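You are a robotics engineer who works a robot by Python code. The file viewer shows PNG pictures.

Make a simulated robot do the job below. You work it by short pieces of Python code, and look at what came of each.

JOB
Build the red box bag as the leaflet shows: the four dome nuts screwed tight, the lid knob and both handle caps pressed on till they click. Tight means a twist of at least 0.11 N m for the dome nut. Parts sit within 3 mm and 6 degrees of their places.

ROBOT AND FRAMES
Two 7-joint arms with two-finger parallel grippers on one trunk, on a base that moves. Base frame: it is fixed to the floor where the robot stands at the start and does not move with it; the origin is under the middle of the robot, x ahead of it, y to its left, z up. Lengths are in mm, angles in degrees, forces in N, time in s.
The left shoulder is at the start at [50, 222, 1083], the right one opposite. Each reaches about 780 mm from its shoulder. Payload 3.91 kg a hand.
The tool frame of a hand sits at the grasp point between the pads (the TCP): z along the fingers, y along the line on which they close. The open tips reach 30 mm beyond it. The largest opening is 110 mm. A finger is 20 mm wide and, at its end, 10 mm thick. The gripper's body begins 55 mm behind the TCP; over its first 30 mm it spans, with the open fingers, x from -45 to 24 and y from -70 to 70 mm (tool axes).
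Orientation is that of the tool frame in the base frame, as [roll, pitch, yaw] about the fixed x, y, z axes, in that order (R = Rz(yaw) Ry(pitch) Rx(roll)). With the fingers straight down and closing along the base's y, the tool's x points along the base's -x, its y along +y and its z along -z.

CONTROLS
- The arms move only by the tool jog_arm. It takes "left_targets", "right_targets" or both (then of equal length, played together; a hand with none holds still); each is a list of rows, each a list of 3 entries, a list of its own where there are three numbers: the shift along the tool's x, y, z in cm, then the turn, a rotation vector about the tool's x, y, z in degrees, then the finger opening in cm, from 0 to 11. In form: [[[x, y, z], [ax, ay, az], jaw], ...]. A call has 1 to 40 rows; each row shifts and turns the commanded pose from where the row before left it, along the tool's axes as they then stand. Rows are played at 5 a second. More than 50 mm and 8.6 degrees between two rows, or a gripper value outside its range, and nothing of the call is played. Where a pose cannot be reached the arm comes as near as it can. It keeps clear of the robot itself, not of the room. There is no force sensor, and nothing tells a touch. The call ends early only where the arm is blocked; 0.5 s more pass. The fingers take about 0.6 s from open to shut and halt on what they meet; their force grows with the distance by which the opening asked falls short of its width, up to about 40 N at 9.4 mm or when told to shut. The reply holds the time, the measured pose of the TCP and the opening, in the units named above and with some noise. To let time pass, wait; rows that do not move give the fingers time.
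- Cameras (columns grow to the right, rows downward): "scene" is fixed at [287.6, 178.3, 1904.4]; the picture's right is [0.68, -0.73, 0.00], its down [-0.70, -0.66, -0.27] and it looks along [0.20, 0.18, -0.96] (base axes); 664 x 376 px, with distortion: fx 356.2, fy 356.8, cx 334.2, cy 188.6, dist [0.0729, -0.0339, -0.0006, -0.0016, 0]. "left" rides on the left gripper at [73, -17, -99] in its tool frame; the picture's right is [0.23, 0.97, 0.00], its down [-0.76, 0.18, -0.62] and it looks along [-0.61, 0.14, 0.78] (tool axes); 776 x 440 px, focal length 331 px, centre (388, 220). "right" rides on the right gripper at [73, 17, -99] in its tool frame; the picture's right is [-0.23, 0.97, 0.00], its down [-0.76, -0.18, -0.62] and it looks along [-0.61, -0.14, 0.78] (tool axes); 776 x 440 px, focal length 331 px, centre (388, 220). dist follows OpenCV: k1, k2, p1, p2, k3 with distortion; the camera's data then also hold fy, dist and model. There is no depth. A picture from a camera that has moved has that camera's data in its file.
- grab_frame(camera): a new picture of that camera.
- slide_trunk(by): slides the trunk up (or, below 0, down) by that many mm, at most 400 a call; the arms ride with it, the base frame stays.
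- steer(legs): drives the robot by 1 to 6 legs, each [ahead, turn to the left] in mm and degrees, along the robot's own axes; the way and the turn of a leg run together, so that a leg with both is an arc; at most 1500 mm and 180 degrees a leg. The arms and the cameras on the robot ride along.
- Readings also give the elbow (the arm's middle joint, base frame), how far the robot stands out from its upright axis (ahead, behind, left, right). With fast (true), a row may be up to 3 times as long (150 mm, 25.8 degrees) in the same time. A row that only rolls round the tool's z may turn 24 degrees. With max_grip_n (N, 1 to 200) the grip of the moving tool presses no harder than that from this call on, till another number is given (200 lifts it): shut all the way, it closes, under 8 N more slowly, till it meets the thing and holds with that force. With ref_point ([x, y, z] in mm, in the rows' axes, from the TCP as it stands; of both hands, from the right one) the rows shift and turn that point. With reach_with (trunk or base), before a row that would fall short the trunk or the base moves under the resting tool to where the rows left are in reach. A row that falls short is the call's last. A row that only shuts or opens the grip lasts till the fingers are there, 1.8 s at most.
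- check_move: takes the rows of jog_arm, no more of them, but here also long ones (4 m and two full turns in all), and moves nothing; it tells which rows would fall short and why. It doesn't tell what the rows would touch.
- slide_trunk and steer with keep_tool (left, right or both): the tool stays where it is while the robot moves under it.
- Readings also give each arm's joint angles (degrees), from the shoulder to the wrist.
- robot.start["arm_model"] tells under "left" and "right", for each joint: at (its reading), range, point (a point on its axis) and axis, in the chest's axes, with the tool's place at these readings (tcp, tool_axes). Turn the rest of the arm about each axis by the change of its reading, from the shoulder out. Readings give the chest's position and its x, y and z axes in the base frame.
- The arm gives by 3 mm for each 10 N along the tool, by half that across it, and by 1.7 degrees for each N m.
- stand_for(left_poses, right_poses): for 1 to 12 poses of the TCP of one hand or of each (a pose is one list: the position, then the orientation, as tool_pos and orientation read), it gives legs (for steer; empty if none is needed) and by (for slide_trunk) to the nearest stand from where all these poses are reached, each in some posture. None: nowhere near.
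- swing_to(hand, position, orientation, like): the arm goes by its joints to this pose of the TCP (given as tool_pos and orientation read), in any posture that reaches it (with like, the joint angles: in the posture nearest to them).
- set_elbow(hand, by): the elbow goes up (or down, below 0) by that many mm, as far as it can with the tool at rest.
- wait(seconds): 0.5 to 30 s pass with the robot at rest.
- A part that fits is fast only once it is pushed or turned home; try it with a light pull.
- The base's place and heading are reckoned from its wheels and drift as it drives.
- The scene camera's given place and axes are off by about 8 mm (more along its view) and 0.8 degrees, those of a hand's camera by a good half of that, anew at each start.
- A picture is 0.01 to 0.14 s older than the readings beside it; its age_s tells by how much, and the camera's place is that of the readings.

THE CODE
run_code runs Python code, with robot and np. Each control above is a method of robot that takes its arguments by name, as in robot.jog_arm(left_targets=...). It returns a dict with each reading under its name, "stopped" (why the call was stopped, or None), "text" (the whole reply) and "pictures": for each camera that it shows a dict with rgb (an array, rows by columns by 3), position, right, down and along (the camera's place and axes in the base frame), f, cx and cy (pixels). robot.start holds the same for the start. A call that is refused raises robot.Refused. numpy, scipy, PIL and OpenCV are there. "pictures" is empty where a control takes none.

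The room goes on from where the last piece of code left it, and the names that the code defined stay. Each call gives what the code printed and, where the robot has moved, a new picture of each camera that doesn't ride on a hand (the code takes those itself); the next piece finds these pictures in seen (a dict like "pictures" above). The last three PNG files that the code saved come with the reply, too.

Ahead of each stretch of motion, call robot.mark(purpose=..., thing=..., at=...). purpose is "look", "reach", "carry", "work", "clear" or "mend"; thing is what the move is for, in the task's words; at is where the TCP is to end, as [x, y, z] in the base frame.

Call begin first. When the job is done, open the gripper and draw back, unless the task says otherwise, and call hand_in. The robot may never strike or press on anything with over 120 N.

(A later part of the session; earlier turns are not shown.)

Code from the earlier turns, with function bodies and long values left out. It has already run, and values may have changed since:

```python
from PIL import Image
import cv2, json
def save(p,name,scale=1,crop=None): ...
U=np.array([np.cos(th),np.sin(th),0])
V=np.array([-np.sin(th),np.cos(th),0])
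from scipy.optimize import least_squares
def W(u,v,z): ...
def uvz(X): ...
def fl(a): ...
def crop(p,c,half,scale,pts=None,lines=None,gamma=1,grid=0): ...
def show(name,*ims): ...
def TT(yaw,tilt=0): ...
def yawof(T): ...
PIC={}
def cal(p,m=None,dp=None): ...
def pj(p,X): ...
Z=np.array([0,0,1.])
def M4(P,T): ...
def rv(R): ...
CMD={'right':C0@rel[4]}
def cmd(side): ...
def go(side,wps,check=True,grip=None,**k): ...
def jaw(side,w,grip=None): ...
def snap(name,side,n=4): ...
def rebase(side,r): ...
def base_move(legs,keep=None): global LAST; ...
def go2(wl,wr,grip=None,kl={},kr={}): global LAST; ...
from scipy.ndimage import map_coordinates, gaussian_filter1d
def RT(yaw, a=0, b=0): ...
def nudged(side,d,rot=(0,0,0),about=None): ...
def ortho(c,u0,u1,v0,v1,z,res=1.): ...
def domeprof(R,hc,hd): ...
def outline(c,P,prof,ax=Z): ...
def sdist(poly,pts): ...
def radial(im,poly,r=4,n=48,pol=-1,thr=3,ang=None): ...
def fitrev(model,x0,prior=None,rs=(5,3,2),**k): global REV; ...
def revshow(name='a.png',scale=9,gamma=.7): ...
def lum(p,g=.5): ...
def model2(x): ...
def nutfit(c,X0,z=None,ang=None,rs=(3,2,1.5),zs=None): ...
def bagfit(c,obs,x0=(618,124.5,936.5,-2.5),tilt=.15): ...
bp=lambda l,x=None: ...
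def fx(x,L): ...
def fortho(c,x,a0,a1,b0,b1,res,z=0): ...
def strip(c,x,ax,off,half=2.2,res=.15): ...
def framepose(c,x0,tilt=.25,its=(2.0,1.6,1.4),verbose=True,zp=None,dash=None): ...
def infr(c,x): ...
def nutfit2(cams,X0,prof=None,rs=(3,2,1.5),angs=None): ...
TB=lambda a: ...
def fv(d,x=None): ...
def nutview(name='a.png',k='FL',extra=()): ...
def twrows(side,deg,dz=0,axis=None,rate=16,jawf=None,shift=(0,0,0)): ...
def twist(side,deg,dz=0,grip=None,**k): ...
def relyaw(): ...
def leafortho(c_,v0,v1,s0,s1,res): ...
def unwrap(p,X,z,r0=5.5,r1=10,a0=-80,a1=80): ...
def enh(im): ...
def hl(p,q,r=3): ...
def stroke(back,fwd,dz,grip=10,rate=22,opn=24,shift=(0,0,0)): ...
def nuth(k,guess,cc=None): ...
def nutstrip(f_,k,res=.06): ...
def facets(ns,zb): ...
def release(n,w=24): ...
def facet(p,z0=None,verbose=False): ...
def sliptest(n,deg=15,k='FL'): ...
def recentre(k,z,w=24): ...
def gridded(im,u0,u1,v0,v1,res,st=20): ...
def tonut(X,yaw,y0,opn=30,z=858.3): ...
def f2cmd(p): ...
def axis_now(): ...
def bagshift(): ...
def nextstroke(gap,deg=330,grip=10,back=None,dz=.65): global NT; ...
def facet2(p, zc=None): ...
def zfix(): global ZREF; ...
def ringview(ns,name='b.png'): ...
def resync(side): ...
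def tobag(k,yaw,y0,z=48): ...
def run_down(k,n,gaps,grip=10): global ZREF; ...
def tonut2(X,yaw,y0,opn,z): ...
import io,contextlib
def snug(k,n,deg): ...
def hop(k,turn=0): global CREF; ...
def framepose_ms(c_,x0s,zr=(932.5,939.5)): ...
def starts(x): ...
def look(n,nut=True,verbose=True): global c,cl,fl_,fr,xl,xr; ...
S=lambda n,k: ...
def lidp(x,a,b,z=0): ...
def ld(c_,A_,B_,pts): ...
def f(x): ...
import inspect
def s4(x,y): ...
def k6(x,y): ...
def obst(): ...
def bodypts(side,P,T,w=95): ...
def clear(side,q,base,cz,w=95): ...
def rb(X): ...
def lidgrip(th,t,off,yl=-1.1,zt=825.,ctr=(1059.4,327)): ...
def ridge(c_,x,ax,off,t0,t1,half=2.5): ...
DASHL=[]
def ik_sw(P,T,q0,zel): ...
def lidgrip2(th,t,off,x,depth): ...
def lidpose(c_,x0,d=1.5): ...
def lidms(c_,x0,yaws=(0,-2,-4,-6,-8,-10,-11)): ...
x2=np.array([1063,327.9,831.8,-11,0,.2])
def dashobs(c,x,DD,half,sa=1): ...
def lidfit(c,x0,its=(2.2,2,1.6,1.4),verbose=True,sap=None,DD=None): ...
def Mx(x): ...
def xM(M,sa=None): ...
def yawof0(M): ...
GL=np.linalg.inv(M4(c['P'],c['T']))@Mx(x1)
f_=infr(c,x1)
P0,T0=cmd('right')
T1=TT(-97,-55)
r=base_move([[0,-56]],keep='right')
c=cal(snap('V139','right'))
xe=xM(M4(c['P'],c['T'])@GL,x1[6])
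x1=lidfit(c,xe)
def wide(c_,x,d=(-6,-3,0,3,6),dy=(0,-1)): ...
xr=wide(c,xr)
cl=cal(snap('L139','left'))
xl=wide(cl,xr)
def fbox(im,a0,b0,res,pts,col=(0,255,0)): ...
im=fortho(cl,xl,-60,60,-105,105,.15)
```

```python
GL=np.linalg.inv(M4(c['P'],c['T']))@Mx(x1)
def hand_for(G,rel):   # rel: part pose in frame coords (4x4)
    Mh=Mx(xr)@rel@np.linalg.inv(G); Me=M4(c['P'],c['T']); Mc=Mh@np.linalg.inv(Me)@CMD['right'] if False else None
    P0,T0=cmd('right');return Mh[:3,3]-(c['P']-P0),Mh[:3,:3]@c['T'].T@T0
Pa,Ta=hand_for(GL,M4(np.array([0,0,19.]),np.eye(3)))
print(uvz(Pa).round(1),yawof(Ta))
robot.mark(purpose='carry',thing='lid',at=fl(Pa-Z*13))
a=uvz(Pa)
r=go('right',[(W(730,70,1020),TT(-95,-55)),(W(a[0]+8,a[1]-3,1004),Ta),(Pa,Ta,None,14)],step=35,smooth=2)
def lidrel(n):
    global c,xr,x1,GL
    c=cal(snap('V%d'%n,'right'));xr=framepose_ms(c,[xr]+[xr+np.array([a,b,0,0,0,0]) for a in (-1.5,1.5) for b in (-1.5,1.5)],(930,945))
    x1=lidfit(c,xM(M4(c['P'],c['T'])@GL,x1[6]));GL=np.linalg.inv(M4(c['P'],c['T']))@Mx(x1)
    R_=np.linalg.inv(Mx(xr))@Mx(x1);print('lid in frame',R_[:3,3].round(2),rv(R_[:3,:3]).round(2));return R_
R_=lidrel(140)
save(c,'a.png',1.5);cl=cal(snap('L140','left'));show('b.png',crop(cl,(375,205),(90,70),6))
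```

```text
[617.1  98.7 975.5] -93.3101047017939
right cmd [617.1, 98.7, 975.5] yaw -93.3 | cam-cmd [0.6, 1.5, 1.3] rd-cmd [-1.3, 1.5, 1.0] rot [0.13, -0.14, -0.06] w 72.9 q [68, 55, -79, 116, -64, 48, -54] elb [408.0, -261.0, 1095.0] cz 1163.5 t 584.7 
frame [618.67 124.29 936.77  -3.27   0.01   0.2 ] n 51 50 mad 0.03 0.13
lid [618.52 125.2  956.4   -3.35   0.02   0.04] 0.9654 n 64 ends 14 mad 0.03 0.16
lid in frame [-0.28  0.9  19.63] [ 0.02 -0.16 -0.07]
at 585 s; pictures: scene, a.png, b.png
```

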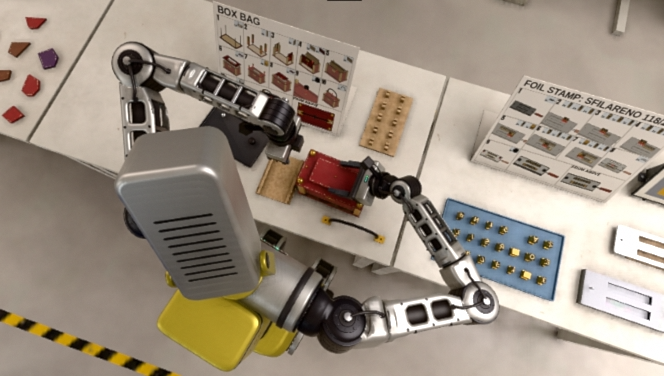

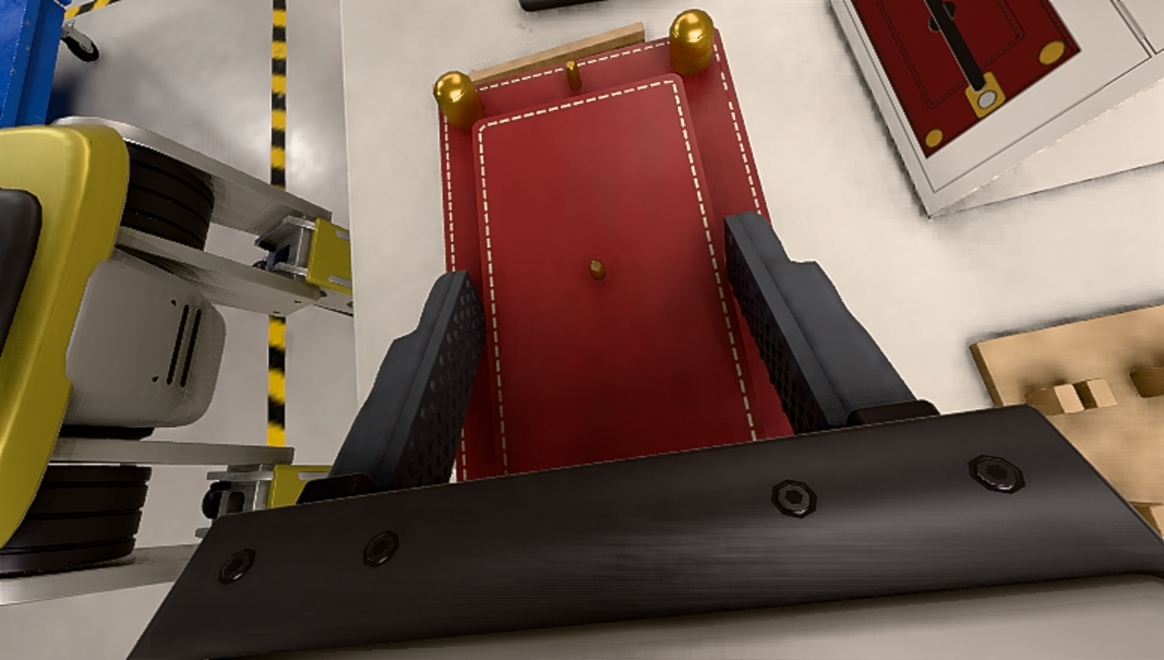

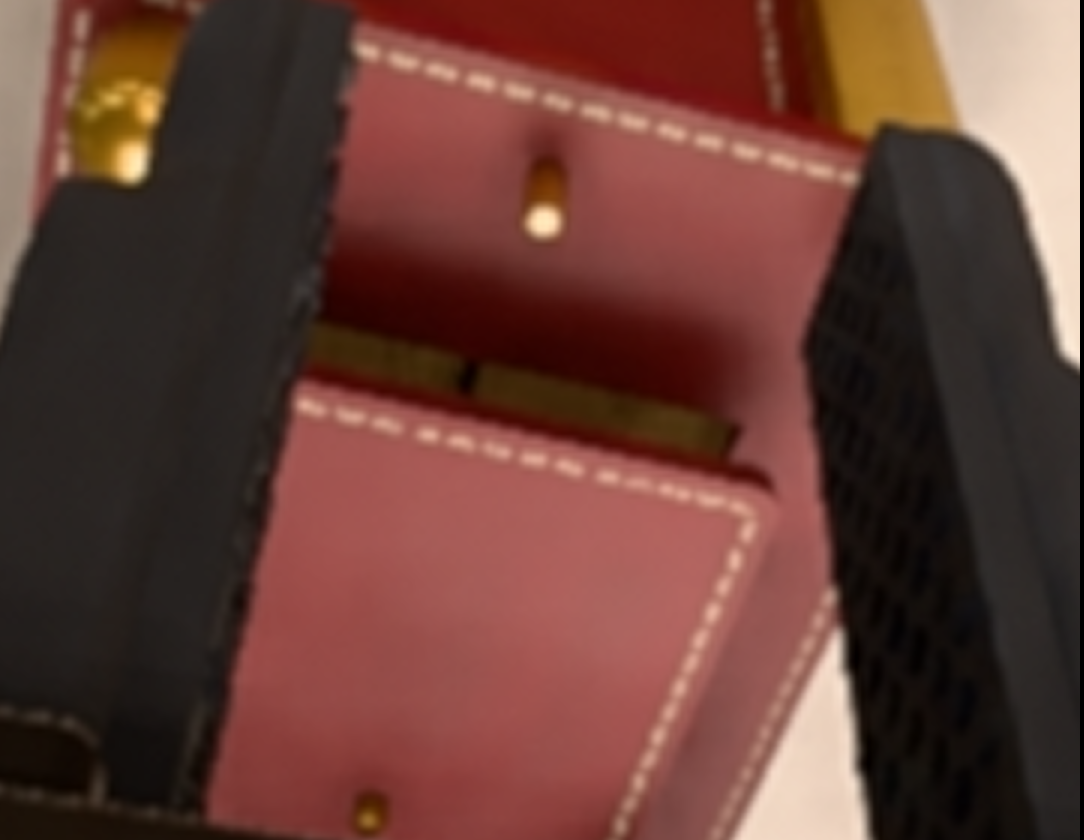

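```python
def lidrel_left(R_,n=None):
    global cl,xl
    if n: cl=cal(snap('L%d'%n,'left'))
    xl=framepose_ms(cl,[xl]+[xl+np.array([a,b,0,0,0,0]) for a in (-1.5,1.5) for b in (-1.5,1.5)],(930,945))
    y=lidfit(cl,xM(Mx(xl)@R_,x1[6]),sap=(x1[6],.001));Q=np.linalg.inv(Mx(xl))@Mx(y);print('left: lid in frame',Q[:3,3].round(2),rv(Q[:3,:3]).round(2));return Q
Q=lidrel_left(R_)
d=-(R_[:3,3]+Q[:3,3])/2 if np.linalg.norm(R_[:2,3]-Q[:2,3])<1 else -R_[:3,3]
d[2]=11.5-R_[2,3];print(d)
r=go('right',[(*nudged('right',fv(d),rot=(0,.1,.07),about=fx(xr,R_[:3,3])),None,5)])
R_=lidrel(141);Q=lidrel_left(R_,141)
```

```text
frame [616.78 124.09 935.59  -3.39   0.02   0.02] n 31 21 mad 0.04 0.1
lid [616.65 124.48 955.45  -3.8   -0.81   0.46] 0.9654 n 26 ends 12 mad 0.03 0.11
left: lid in frame [-0.16  0.39 19.85] [-0.85  0.38 -0.42]
[ 0.22 -0.65 -8.13]
right cmd [617.3, 98.0, 967.4] yaw -93.2 | cam-cmd [0.6, 0.1, -1.3] rd-cmd [-0.5, -0.0, 0.9] rot [0.13, -0.22, -0.14] w 72.9 q [66, 55, -79, 115, -64, 48, -55] elb [403.0, -262.0, 1090.0] cz 1163.5 t 585.3 
frame [618.52 124.79 936.87  -3.26   0.03   0.18] n 51 51 mad 0.02 0.11
lid [618.95 123.8  947.68  -3.34   0.02   0.07] 0.9654 n 64 ends 14 mad 0.03 0.15
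lid in frame [ 0.45 -0.96 10.81] [-0.   -0.11 -0.08]
frame [616.73 124.16 935.56  -3.37   0.02   0.02] n 32 23 mad 0.04 0.16
lid [617.09 123.07 946.75  -3.75  -0.61   0.48] 0.9654 n 28 ends 12 mad 0.03 0.10
left: lid in frame [ 0.42 -1.06 11.19] [-0.65  0.42 -0.38]
at 585 s; pictures: scene
```

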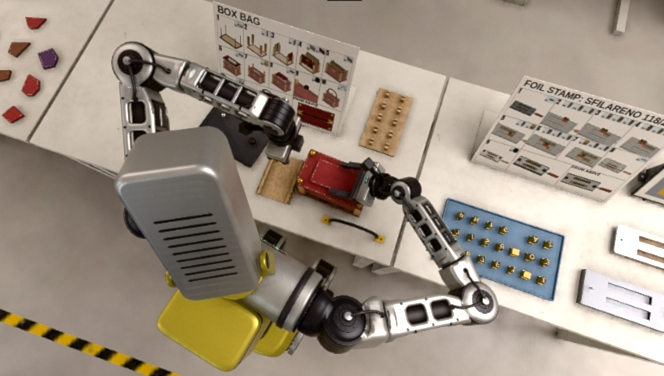

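```python
r=go('right',[(*nudged('right',fv([-.4,.9,-.8])),None,5)])
R_=lidrel(142)
if abs(R_[0,3])<.45 and abs(R_[1,3])<.45:
    r=go('right',[(*nudged('right',fv([-R_[0,3]*.5,-R_[1,3]*.5,6.3-R_[2,3]])),None,3)])
    R_=lidrel(143);Q=lidrel_left(R_,143)
    show('b.png',crop(cl,(375,205),(90,70),6))
```

```text
right cmd [617.0, 98.9, 966.6] yaw -93.2 | cam-cmd [0.5, 0.0, 0.8] rd-cmd [-1.5, -1.0, 0.0] rot [0.06, -0.2, -0.07] w 72.9 q [66, 54, -79, 115, -64, 48, -55] elb [403.0, -262.0, 1090.0] cz 1163.5 t 585.7 
frame [618.04 124.48 936.49  -3.2    0.01   0.22] n 52 50 mad 0.02 0.12
lid [618.27 124.41 947.07  -3.28  -0.03   0.09] 0.9653 n 64 ends 14 mad 0.03 0.16
lid in frame [ 0.19 -0.05 10.58] [-0.04 -0.14 -0.08]
right cmd [616.9, 99.0, 962.3] yaw -93.2 | cam-cmd [-0.2, 1.0, 0.3] rd-cmd [-1.8, 0.6, 0.6] rot [0.12, -0.24, -0.01] w 72.9 q [66, 54, -79, 115, -64, 48, -56] elb [404.0, -260.0, 1091.0] cz 1163.5 t 586.6 
frame [618.84 124.62 936.35  -3.19   0.02   0.17] n 51 51 mad 0.02 0.1
lid [617.94 125.12 942.86  -3.23   0.37   0.06] 0.9656 n 64 ends 14 mad 0.03 0.15
lid in frame [-0.95  0.46  6.51] [ 0.36 -0.09 -0.04]
frame [616.75 124.09 935.43  -3.39   0.     0.02] n 32 26 mad 0.04 0.13
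lid [615.73 124.48 942.57  -3.69  -0.43   0.4 ] 0.9656 n 28 ends 12 mad 0.02 0.11
left: lid in frame [-1.05  0.34  7.14] [-0.46  0.36 -0.3 ]
at 587 s; pictures: scene, b.png
```

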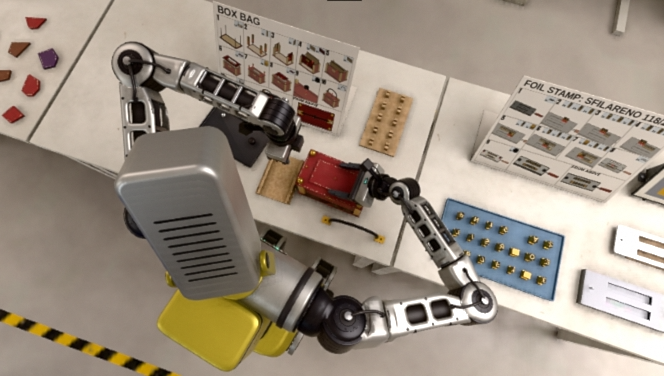

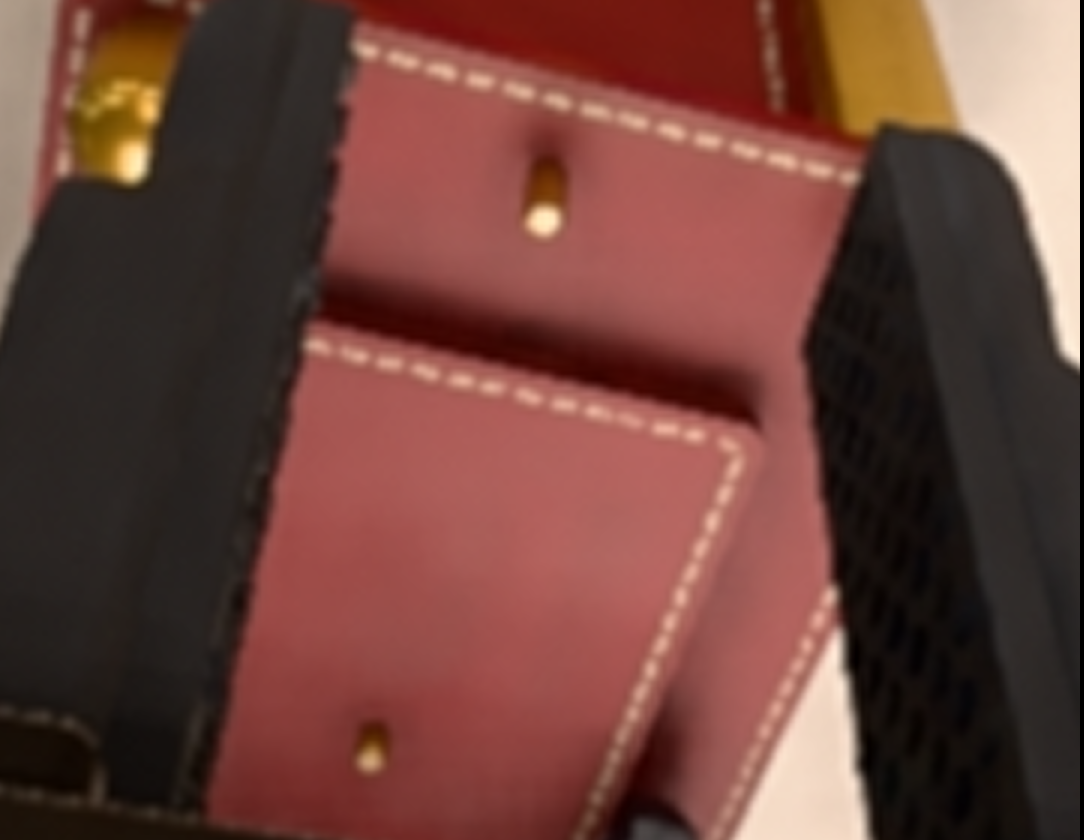

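```python
r=go('right',[(*nudged('right',fv([.8,-.35,-.7])),None,3)])
R_=lidrel(144)
if abs(R_[0,3])<.8 and abs(R_[1,3])<.8 and R_[2,3]<6.8:
    robot.mark(purpose='clear',thing='lid',at=fl(cmd('right')[0]))
    r=jaw('right',86)
    x1[6]=1.;R_=lidrel(145);Q=lidrel_left(R_,145)
    save(c,'a.png',1.5)
```

```text
right cmd [617.6, 98.6, 961.6] yaw -93.2 | cam-cmd [1.0, 1.7, 0.9] rd-cmd [-1.1, 0.1, 1.4] rot [0.08, -0.21, -0.03] w 72.9 q [66, 54, -79, 115, -64, 48, -56] elb [403.0, -260.0, 1088.0] cz 1163.5 t 587.1 
frame [618.98 124.1  936.31  -3.23  -0.02   0.22] n 51 51 mad 0.02 0.09
lid [619.18 124.73 942.54  -3.25   0.33   0.09] 0.9654 n 64 ends 14 mad 0.03 0.15
lid in frame [0.14 0.63 6.23] [ 0.35 -0.11 -0.02]
right cmd [617.6, 98.6, 961.6] yaw -93.2 | cam-cmd [-0.3, 1.6, 1.1] rd-cmd [-1.1, 0.3, 1.4] rot [0.16, -0.06, 0.07] w 86.1 q [66, 54, -79, 115, -64, 48, -56] elb [403.0, -260.0, 1088.0] cz 1163.6 t 587.7 
frame [618.76 123.89 936.37  -3.18  -0.03   0.24] n 54 53 mad 0.02 0.11
lid [619.47 124.51 941.39  -3.17   0.     0.34] 0.991 n 64 ends 14 mad 0.03 0.13
lid in frame [0.66 0.66 5.02] [0.02 0.1  0.01]
frame [616.88 124.09 935.35  -3.33   0.01   0.01] n 25 21 mad 0.04 0.13
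lid [617.41 124.7  941.14  -3.71  -0.73   0.8 ] 0.991 n 30 ends 12 mad 0.04 0.15
left: lid in frame [0.49 0.64 5.79] [-0.79  0.75 -0.39]
at 588 s; pictures: scene, a.png
```

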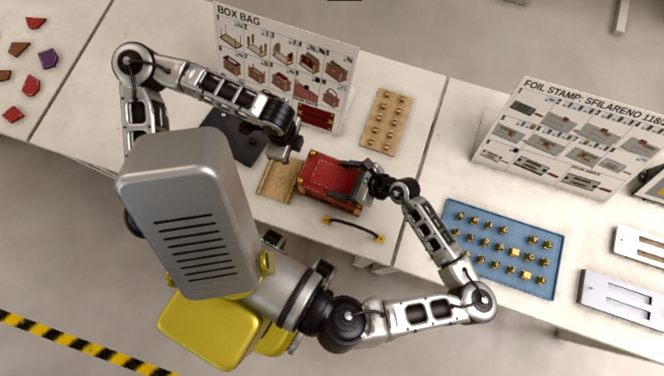

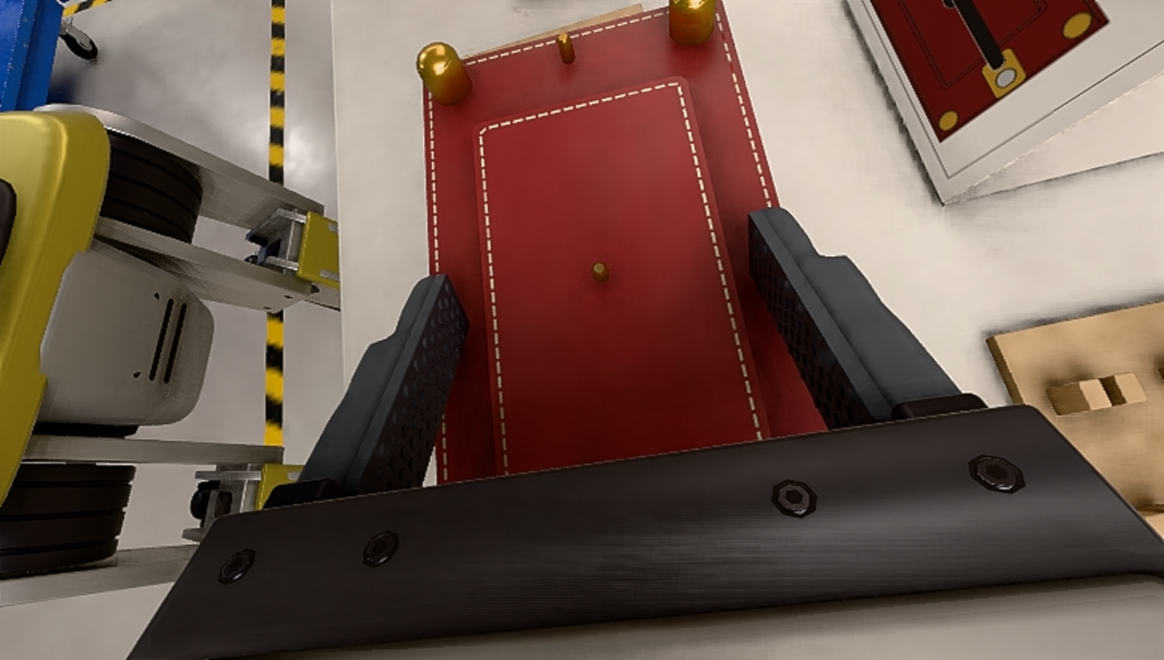

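```python
XLID=R_.copy()
ims=[]
for n in ['L103','L90','V133']:
    p=cal(PIC[n]);ims.append(gridded(ortho(p,590,770,380,590,824,.4),590,770,380,590,.4))
show('a.png',*ims)
ims=[]
for n in ['L103','L90','L75','V133','V139','V138']:
    p=cal(PIC[n]);q_=pj(p,W(679,430,833));print(n,q_.round(),uvz(p['position']).round());ims.append(crop(p,q_,22,10,gamma=.55))
Image.fromarray(np.vstack([np.hstack(ims[:3]),np.hstack(ims[3:])])).save('b.png')
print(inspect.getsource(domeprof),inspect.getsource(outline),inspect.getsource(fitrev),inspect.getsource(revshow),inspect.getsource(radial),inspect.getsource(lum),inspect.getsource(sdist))
```

```text
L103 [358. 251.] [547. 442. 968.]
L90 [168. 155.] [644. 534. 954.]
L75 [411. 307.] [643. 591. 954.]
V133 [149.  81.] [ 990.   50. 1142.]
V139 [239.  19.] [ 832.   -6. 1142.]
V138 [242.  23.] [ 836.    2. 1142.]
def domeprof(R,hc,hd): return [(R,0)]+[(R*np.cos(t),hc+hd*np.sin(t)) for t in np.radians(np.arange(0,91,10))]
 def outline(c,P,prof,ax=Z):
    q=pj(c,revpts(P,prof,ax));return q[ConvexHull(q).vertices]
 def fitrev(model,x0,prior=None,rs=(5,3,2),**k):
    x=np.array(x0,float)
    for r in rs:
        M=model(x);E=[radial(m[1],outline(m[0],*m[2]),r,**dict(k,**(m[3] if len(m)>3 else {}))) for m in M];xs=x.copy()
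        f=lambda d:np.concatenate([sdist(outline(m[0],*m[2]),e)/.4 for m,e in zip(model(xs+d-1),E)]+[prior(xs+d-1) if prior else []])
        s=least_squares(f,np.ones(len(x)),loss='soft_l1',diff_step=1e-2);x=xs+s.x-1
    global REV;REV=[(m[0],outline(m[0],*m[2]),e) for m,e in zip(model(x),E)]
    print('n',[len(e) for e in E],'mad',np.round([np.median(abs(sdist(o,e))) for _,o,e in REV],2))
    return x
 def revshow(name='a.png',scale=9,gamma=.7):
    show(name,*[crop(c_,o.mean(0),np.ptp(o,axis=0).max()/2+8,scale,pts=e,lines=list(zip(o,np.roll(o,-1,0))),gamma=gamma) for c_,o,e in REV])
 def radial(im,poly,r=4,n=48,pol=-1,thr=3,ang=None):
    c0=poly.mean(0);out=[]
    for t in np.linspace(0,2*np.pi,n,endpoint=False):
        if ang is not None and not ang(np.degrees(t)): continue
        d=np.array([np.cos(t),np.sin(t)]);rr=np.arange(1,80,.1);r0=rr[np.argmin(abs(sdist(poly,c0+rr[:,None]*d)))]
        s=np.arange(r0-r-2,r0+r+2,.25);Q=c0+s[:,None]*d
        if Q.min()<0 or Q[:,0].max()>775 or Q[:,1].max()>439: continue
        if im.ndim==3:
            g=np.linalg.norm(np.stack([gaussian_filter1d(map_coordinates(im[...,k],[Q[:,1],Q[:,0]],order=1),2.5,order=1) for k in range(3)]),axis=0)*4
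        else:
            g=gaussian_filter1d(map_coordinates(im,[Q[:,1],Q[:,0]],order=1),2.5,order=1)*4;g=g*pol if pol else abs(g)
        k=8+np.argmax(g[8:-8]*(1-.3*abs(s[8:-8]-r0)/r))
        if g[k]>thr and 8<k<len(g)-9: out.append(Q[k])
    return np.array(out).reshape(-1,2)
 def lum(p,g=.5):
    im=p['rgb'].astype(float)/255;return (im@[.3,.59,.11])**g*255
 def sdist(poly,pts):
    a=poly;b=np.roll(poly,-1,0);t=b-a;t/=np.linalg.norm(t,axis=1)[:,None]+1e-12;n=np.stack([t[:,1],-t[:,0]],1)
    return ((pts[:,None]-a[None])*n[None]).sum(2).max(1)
at 588 s; pictures: a.png, b.png
```

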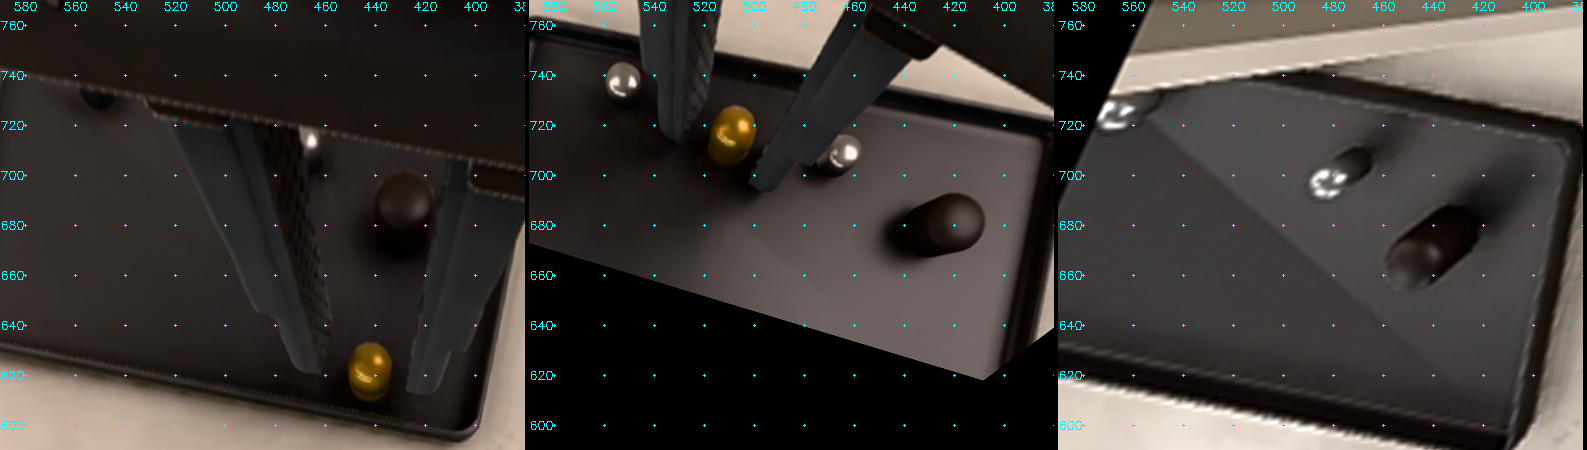

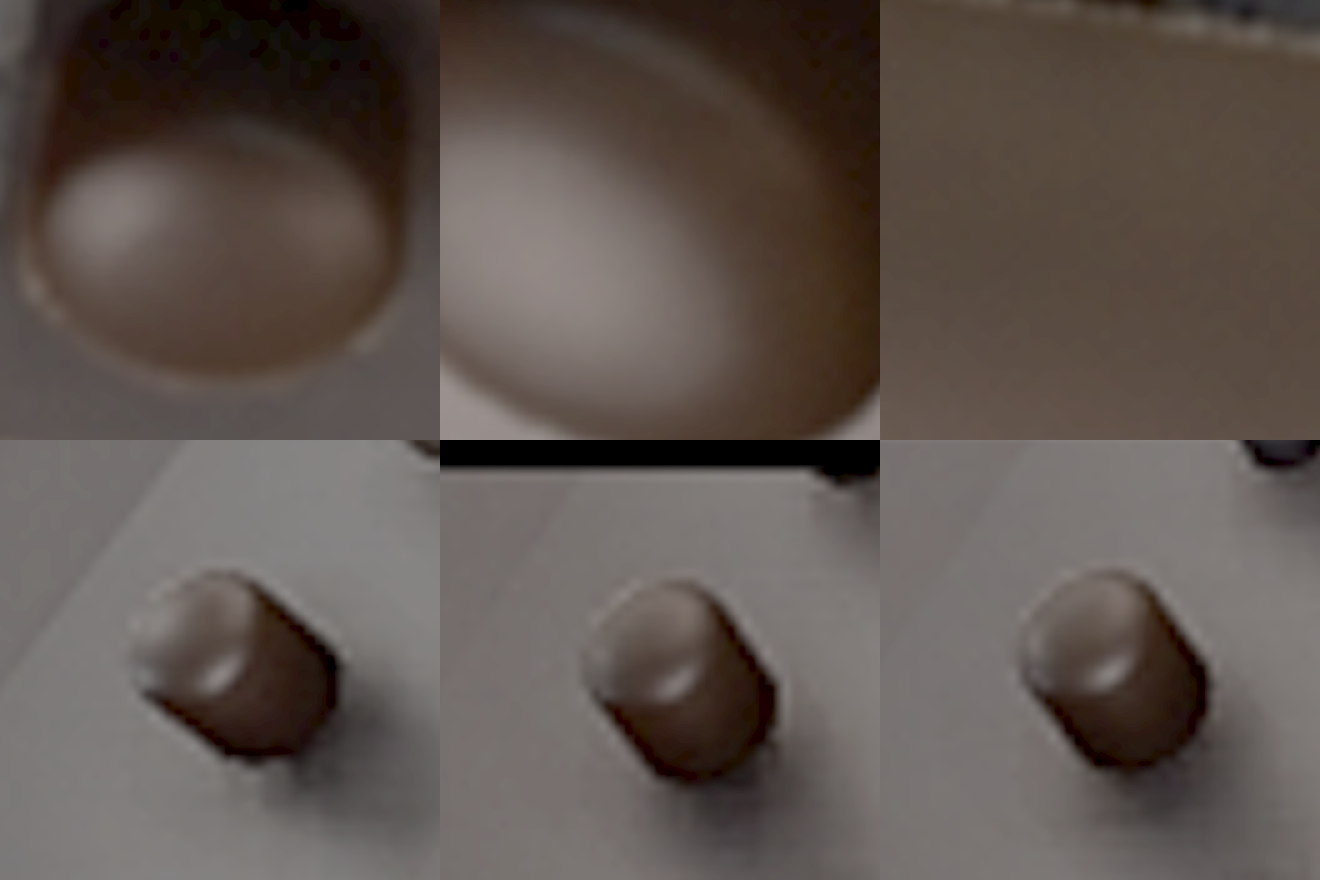

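```python
cams=[cal(PIC[n]) for n in ['V133','V139','V138','L103','L90']]
def kprof(R,hc,hd): return domeprof(R,hc,hd)
gs=[p['rgb'].astype(float)**.5*16 for p in cams]
zs=[822.5,822.5,822.5,824,824]
m=lambda x:[(p,g,(W(x[3+2*i],x[4+2*i],zs[i]),kprof(*x[:3])),{}) for i,(p,g) in enumerate(zip(cams,gs))]
x=fitrev(m,[10,13,4]+[679,430]*5,rs=(5,3,2),thr=2);print(x.round(2));revshow('a.png',scale=5,gamma=.55)
KN=x[:3]
# right hand: hover behind the stud
Tr_=TT(-90+xr[3],-62);dP=c['P']-cmd('right')[0]
Ph=fx(xr,[0,-36,5+7])-Tr_@np.array([-10,0,30])-dP;P0,T0=cmd('right');print(uvz(Ph),uvz(P0))
wr=[(P0+W(0,-3,14),T0,86,8),(Ph+W(0,8,4),Tr_,55),(Ph,Tr_,40)]
wl=[(W(650,360,1020),TT(-90),40),(W(676,425,940),TT(-90),40),(W(679,430,885),TT(-90),40,25)]
robot.mark(purpose='reach',thing='lid knob',at=fl(W(679,430,858)))
r=go2(wl,wr,kl=dict(smooth=2),kr=dict(step=8,ang=2,smooth=1))
cl=cal(snap('L146','left'));save(cl,'b.png',1.5)
R_=None;c=cal(snap('V146','right'));save(c,'c.png',1.5)
```

```text
n [43, 45, 46, 45, 48] mad [0.15 0.06 0.04 0.15 0.05]
[ 10.53  12.16   1.89 676.71 433.81 679.11 431.06 677.78 434.32 677.54 429.69 677.83 430.49]
[615.98  65.75 970.68] [617.64  98.57 961.61]
left cmd [679.0, 430.0, 885.0] yaw -90.0 | cam-cmd [0.6, -0.9, -0.1] rd-cmd [1.5, -1.2, -0.9] rot [-0.08, 0.12, -0.06] w 39.5 q [95, 66, -113, 119, 83, -73, -26] elb [545.0, 672.0, 1161.0] cz 1158.8 t 590.0 
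right cmd [616.0, 65.7, 970.7] yaw -93.2 | cam-cmd [0.1, -0.0, 1.8] rd-cmd [-1.1, -0.0, 1.0] rot [0.03, 0.02, -0.24] w 58.9 q [62, 60, -75, 113, -50, 50, -70] elb [373.0, -274.0, 1084.0] cz 1158.8 t 590.0
at 591 s; pictures: scene, a.png, b.png, c.png
```

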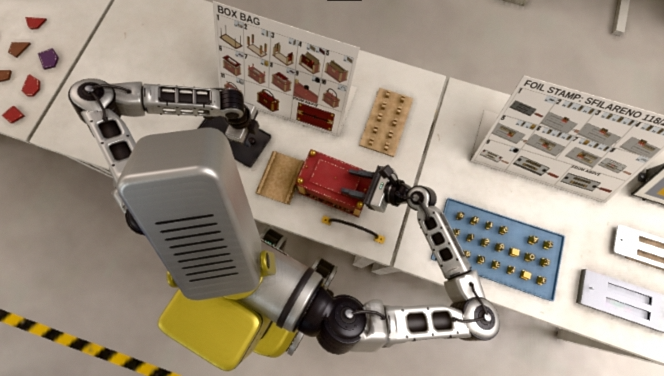

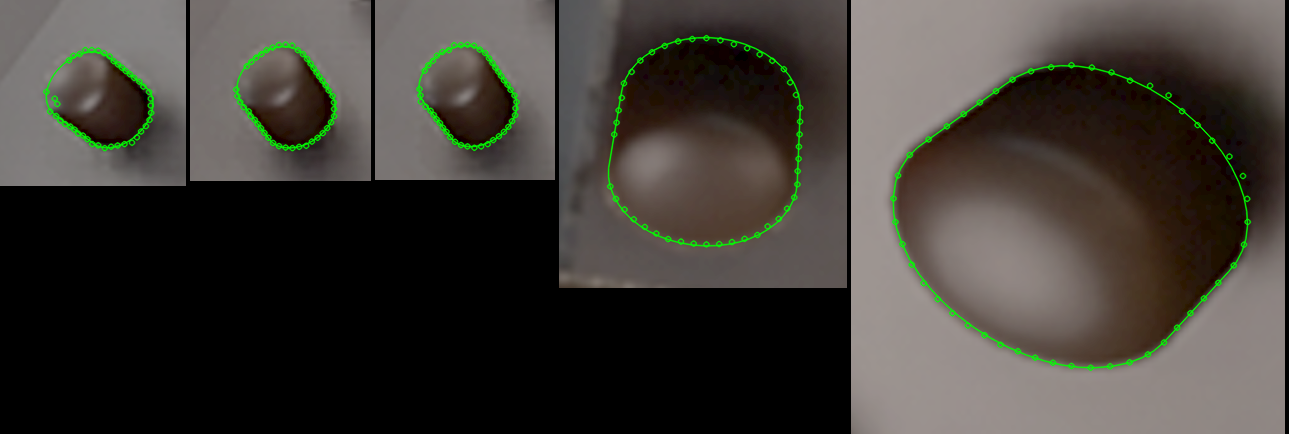

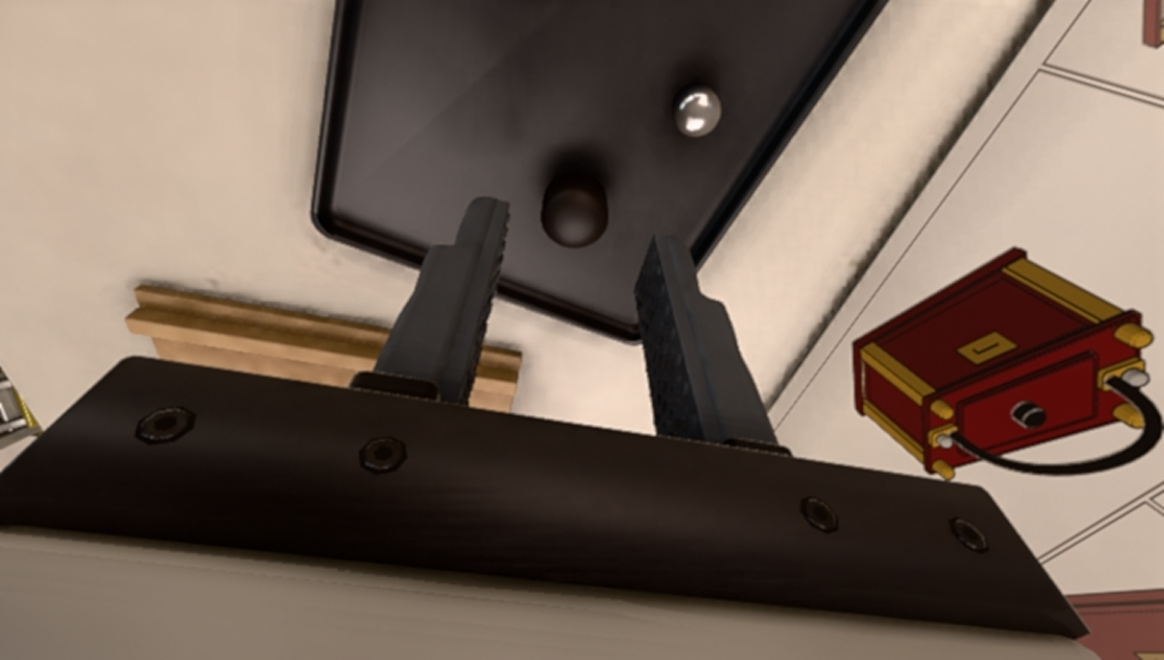

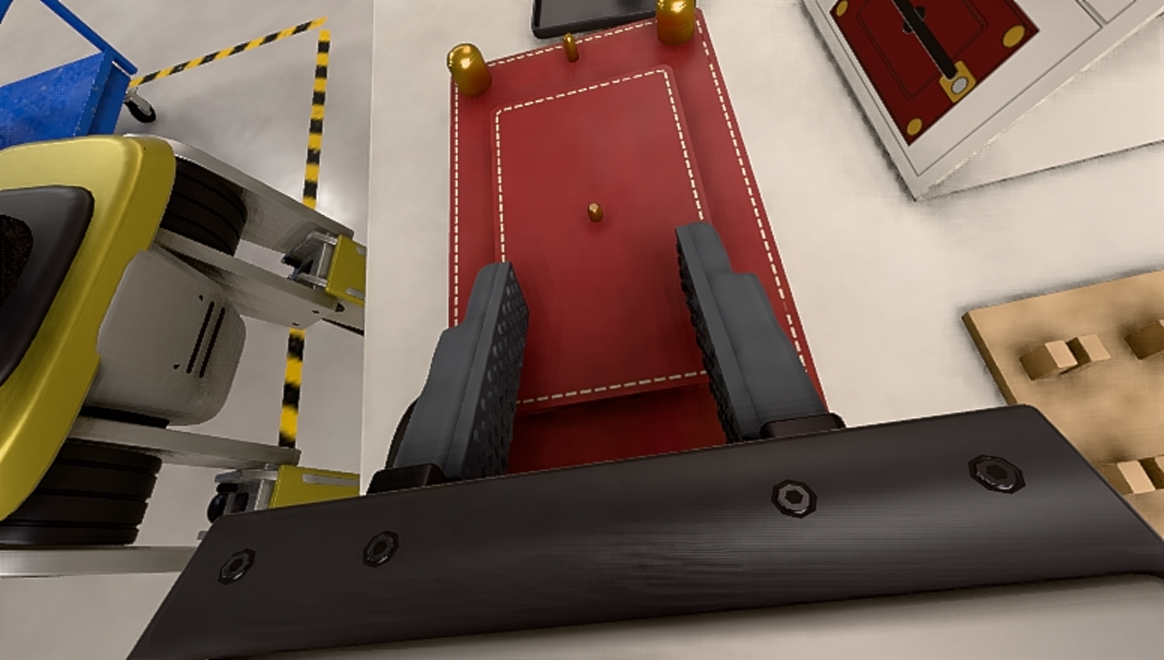

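```python
KP=kprof(10.5,12.2,1.9)
g=cl['rgb'].astype(float)**.5*16
x=fitrev(lambda x:[(cl,g,(W(*x),KP),{})],[678,430,824],prior=lambda x:[(x[2]-824)/1.],thr=2);print(x.round(2));revshow('a.png',scale=6,gamma=.55)
dP=cl['P']-cmd('left')[0];print(uvz(dP).round(2))
Pk=W(x[0],x[1],x[2]+4+30)-dP
r=go('left',[(Pk,TT(-90),34,12)])
cl=cal(snap('L147','left'));g=cl['rgb'].astype(float)**.5*16
x2=fitrev(lambda x:[(cl,g,(W(*x),KP),{})],x,prior=lambda y:[(y[2]-x[2])/1.],thr=2);print(x2.round(2),(cl['T'].T@(W(*x2)-cl['P'])).round(2));revshow('b.png',scale=6,gamma=.55)
print(r['right_gripper_width'])
```

```text
n [48] mad [0.03]
[678.82 430.29 824.67]
[ 0.54 -0.52 -0.27]
left cmd [678.3, 430.8, 858.9] yaw -90.0 | cam-cmd [-0.9, 0.5, 2.7] rd-cmd [2.0, 0.9, 1.5] rot [-0.06, 0.1, -0.04] w 34.0 q [92, 65, -114, 117, 80, -70, -25] elb [545.0, 665.0, 1154.0] cz 1158.8 t 592.6 
n [48] mad [0.05]
[678.48 429.94 823.89] [-1.2  -0.1  36.05]
44.0
at 593 s; pictures: scene, a.png, b.png
```

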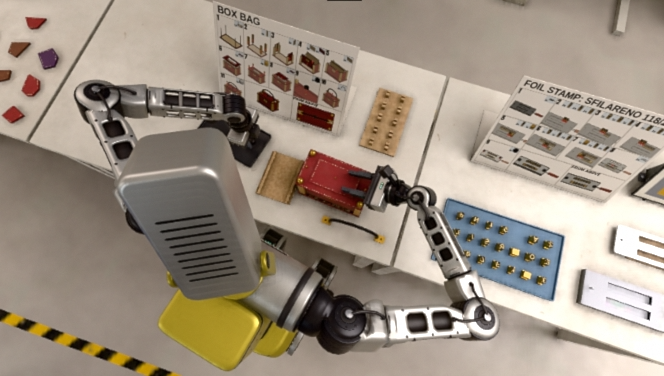

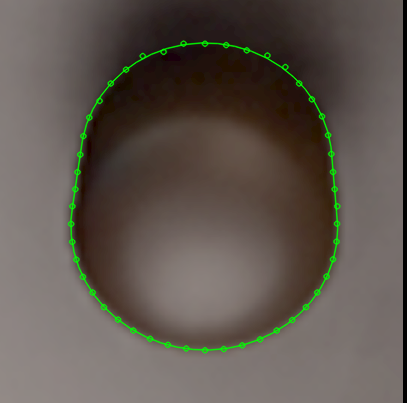

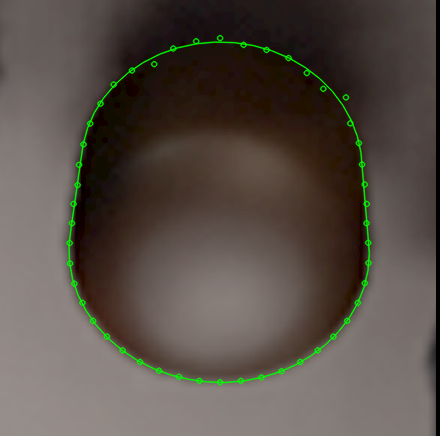

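```python
r=go('left',[(*nudged('left',(0,-.7,-2.2)),None,5)])
r=jaw('left',0,grip=16)
cl=cal(snap('L148','left'))
wk=r['left_gripper_width'];print(wk)
if not 17<wk<23: raise RuntimeError('grip')
P0,T0=cmd('left')
S_=fx(xl,XLID[:3,3]);s=uvz(S_);print(s)
robot.mark(purpose='carry',thing='lid knob',at=fl(S_+Z*34))
r=go('left',[(P0+Z*16,T0,None,12),(W(676,420,935),T0),(W(662,345,1005),T0),(W(635,215,1018),TT(-92)),(W(s[0]+1,s[1]+8,1008),TT(-93.3)),(W(s[0],s[1],s[2]+34+15),TT(-93.3),None,12)],smooth=2)
cl=cal(snap('L149','left'));c=cal(snap('V149','right'))
save(cl,'a.png',1.5);save(c,'b.png',1.5)
```

```text
left cmd [678.3, 430.1, 856.7] yaw -90.0 | cam-cmd [0.1, 1.0, 1.1] rd-cmd [0.1, -0.3, 0.3] rot [-0.05, 0.11, -0.06] w 34.0 q [91, 64, -114, 117, 80, -69, -25] elb [547.0, 664.0, 1153.0] cz 1158.8 t 593.2 
left cmd [678.3, 430.1, 856.7] yaw -90.0 | cam-cmd [0.1, 1.0, 0.9] rd-cmd [0.0, -0.3, 0.2] rot [-0.04, 0.11, -0.06] w 21.0 q [91, 64, -114, 117, 80, -69, -25] elb [547.0, 664.0, 1153.0] cz 1158.8 t 594.6 
21.0
[617.57 124.7  940.37]
left cmd [617.6, 124.7, 989.4] yaw -93.3 | cam-cmd [-0.0, 1.5, -0.4] rd-cmd [1.0, 0.7, -0.4] rot [0.03, -0.16, 0.05] w 21.0 q [103, 9, -100, 101, 101, -80, 7] elb [649.0, 407.0, 1226.0] cz 1160.1 t 597.8
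at 598 s; pictures: scene, a.png, b.png
```

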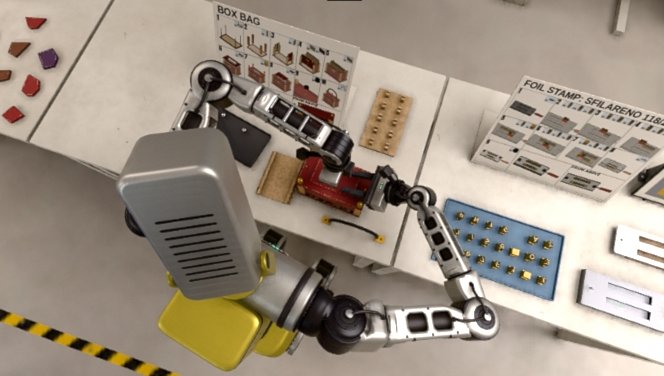

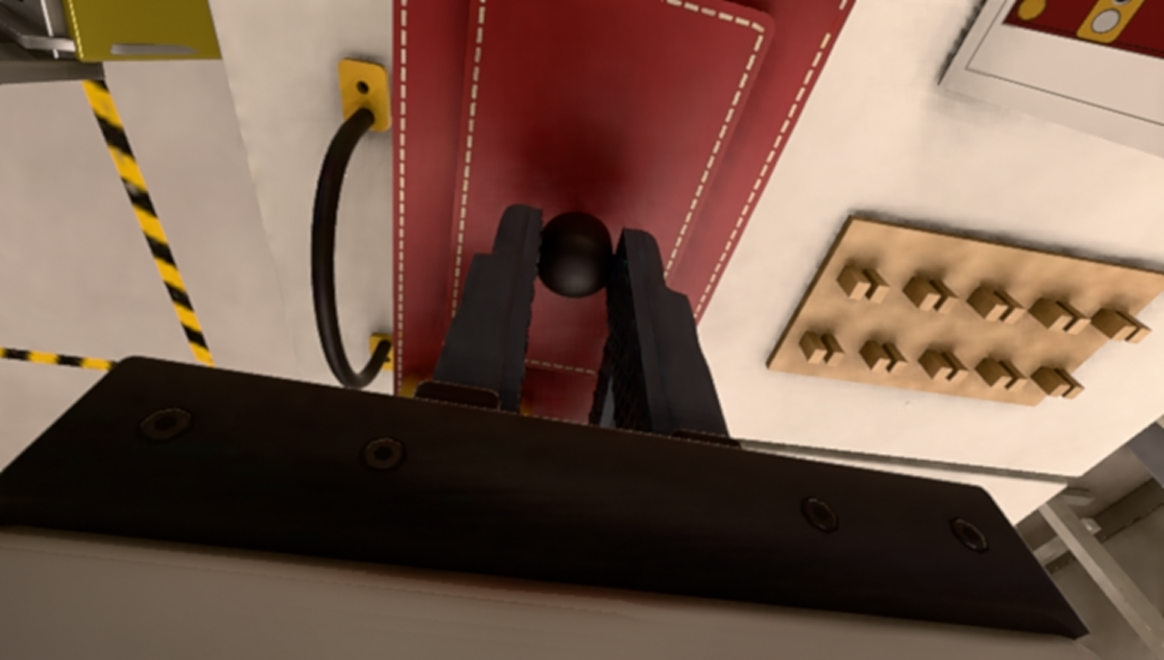

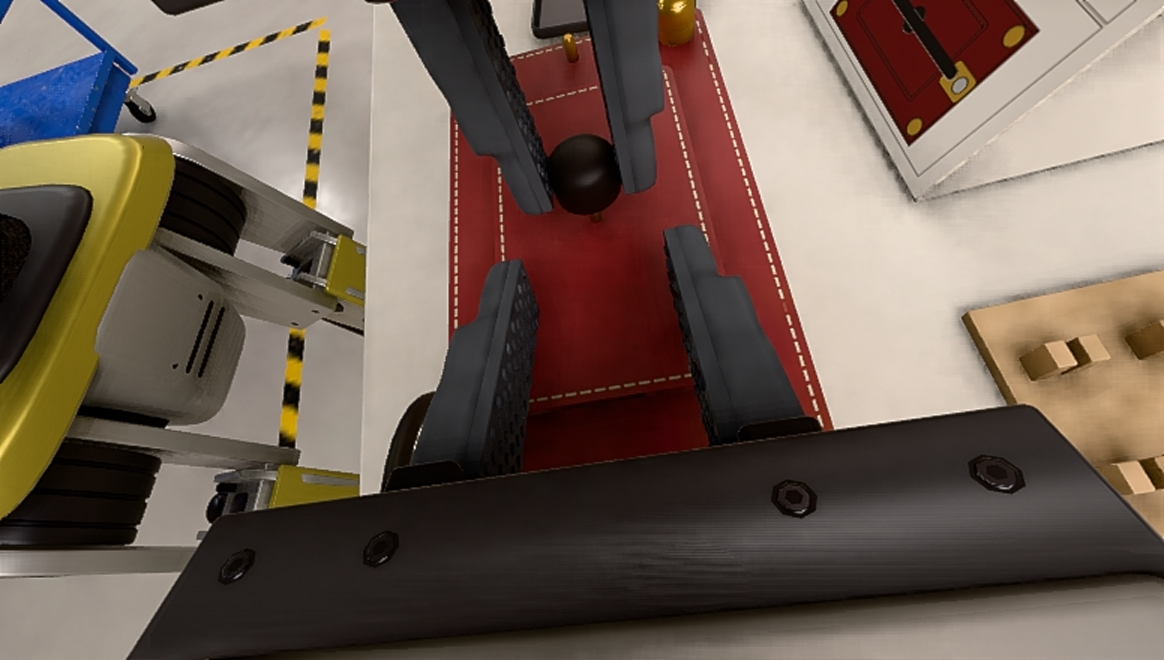

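```python
p=cal(PIC['V146']);xr=framepose_ms(p,starts(xr),(930,945));y=lidfit(p,xM(Mx(xr)@XLID,1.0));XLID=np.linalg.inv(Mx(xr))@Mx(y);print('lid in frame',XLID[:3,3].round(2),rv(XLID[:3,:3]).round(2))
SA=y[6]
f146=infr(p,y);f134=infr(cal(PIC['V134']),lidfit(cal(PIC['V134']),[1063.26,327.55,831.09,-.6,0,0,1]))
def sprof(R,h,ch): return [(R,0),(R,h-ch),(R-ch*.6,h)]
gs=[f['rgb'].astype(float) for f in (f146,f134)]
x=fitrev(lambda x:[(f,g,(np.array([x[0],x[1],0]),sprof(x[2],x[3],1.2)),{}) for f,g in zip((f146,f134),gs)],[0,0,2.4,6],rs=(2,1.5,1.5),thr=2);print('stud',x.round(2));revshow('b.png',scale=14)
STUD=x.copy()
def both(n=None):
    global c,cl,xr,xl,yr,yl_,gr,gl
    if n: cl=cal(snap('L%d'%n,'left'));c=cal(snap('V%d'%n,'right'))
    with contextlib.redirect_stdout(io.StringIO()) as b:
        xr=framepose_ms(c,[xr]+[xr+np.array([a,b,0,0,0,0]) for a in (-1.5,1.5) for b in (-1.5,1.5)],(930,945))
        xl=framepose_ms(cl,[xl]+[xl+np.array([a,b,z,0,0,0]) for a in (-1.5,1.5) for b in (-1.5,1.5) for z in (-1,1)],(930,945))
        yr=lidfit(c,xM(Mx(xr)@XLID,SA),sap=(SA,.001));yl_=lidfit(cl,xM(Mx(xl)@XLID,SA),sap=(SA,.001))
    print(b.getvalue().strip());gr,gl=infr(c,yr),infr(cl,yl_)
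    for nm,x_,y_ in (('R',xr,yr),('L',xl,yl_)): Q=np.linalg.inv(Mx(x_))@Mx(y_);print(nm,'lid in frame',Q[:3,3].round(2),rv(Q[:3,:3]).round(2))
both()
def knobfit(x0):
    gs=[f['rgb'][...,0].astype(float)**.5*16 for f in (gr,gl)]
    an=[lambda t:50<t<115 or 225<t<300,lambda t:60<t<125 or 240<t<305]
    x=fitrev(lambda x:[(f,g,(np.array(x[:3]),KP),dict(ang=a,pol=1,n=96)) for f,g,a in zip((gr,gl),gs,an)],x0,rs=(5,3,2),thr=1.5)
    print('knob',x.round(2),'in tool',(gl['T'].T@(x-gl['P'])).round(2),'axis',np.degrees(gl['T'][:2,2]).round(2));return x
xk=knobfit(gl['P']+gl['T']@np.array([0,0,33.8]));revshow('a.png',scale=9,gamma=.55)
```

```text
frame [618.87 124.7  935.55  -3.21   0.02   0.12] n 75 75 mad 0.03 0.06
lid [619.46 125.17 940.66  -3.29   0.03   0.03] 1.0007 n 58 ends 27 mad 0.04 0.07
lid in frame [0.55 0.5  5.11] [ 0.02 -0.09 -0.08]
lid [1063.27  327.57  831.05   -0.59    0.01    0.11] 1.0002 n 79 ends 27 mad 0.03 0.11
n [48, 48] mad [0.05 0.07]
stud [ 0.04 -0.06  2.45  4.94]
frame [618.75 124.54 935.48  -3.23  -0.     0.09] n 67 67 mad 0.04 0.08
frame [616.97 123.79 934.72  -3.51   0.     0.16] n 52 52 mad 0.05 0.1
lid [619.35 125.03 940.54  -3.32   0.01  -0.01] 1.0005 n 44 ends 19 mad 0.04 0.06
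lid [617.69 124.4  939.82  -3.5    0.04   0.31] 1.0006 n 47 ends 9 mad 0.03 0.14
R lid in frame [0.56 0.53 5.07] [ 0.01 -0.1  -0.09]
L lid in frame [0.67 0.66 5.1 ] [0.03 0.16 0.01]
n [37, 34] mad [0.04 0.02]
knob [ 0.19  0.3  15.65] in tool [-0.56  0.1  33.71] axis [0.44 0.01]
at 598 s; pictures: b.png, a.png
```

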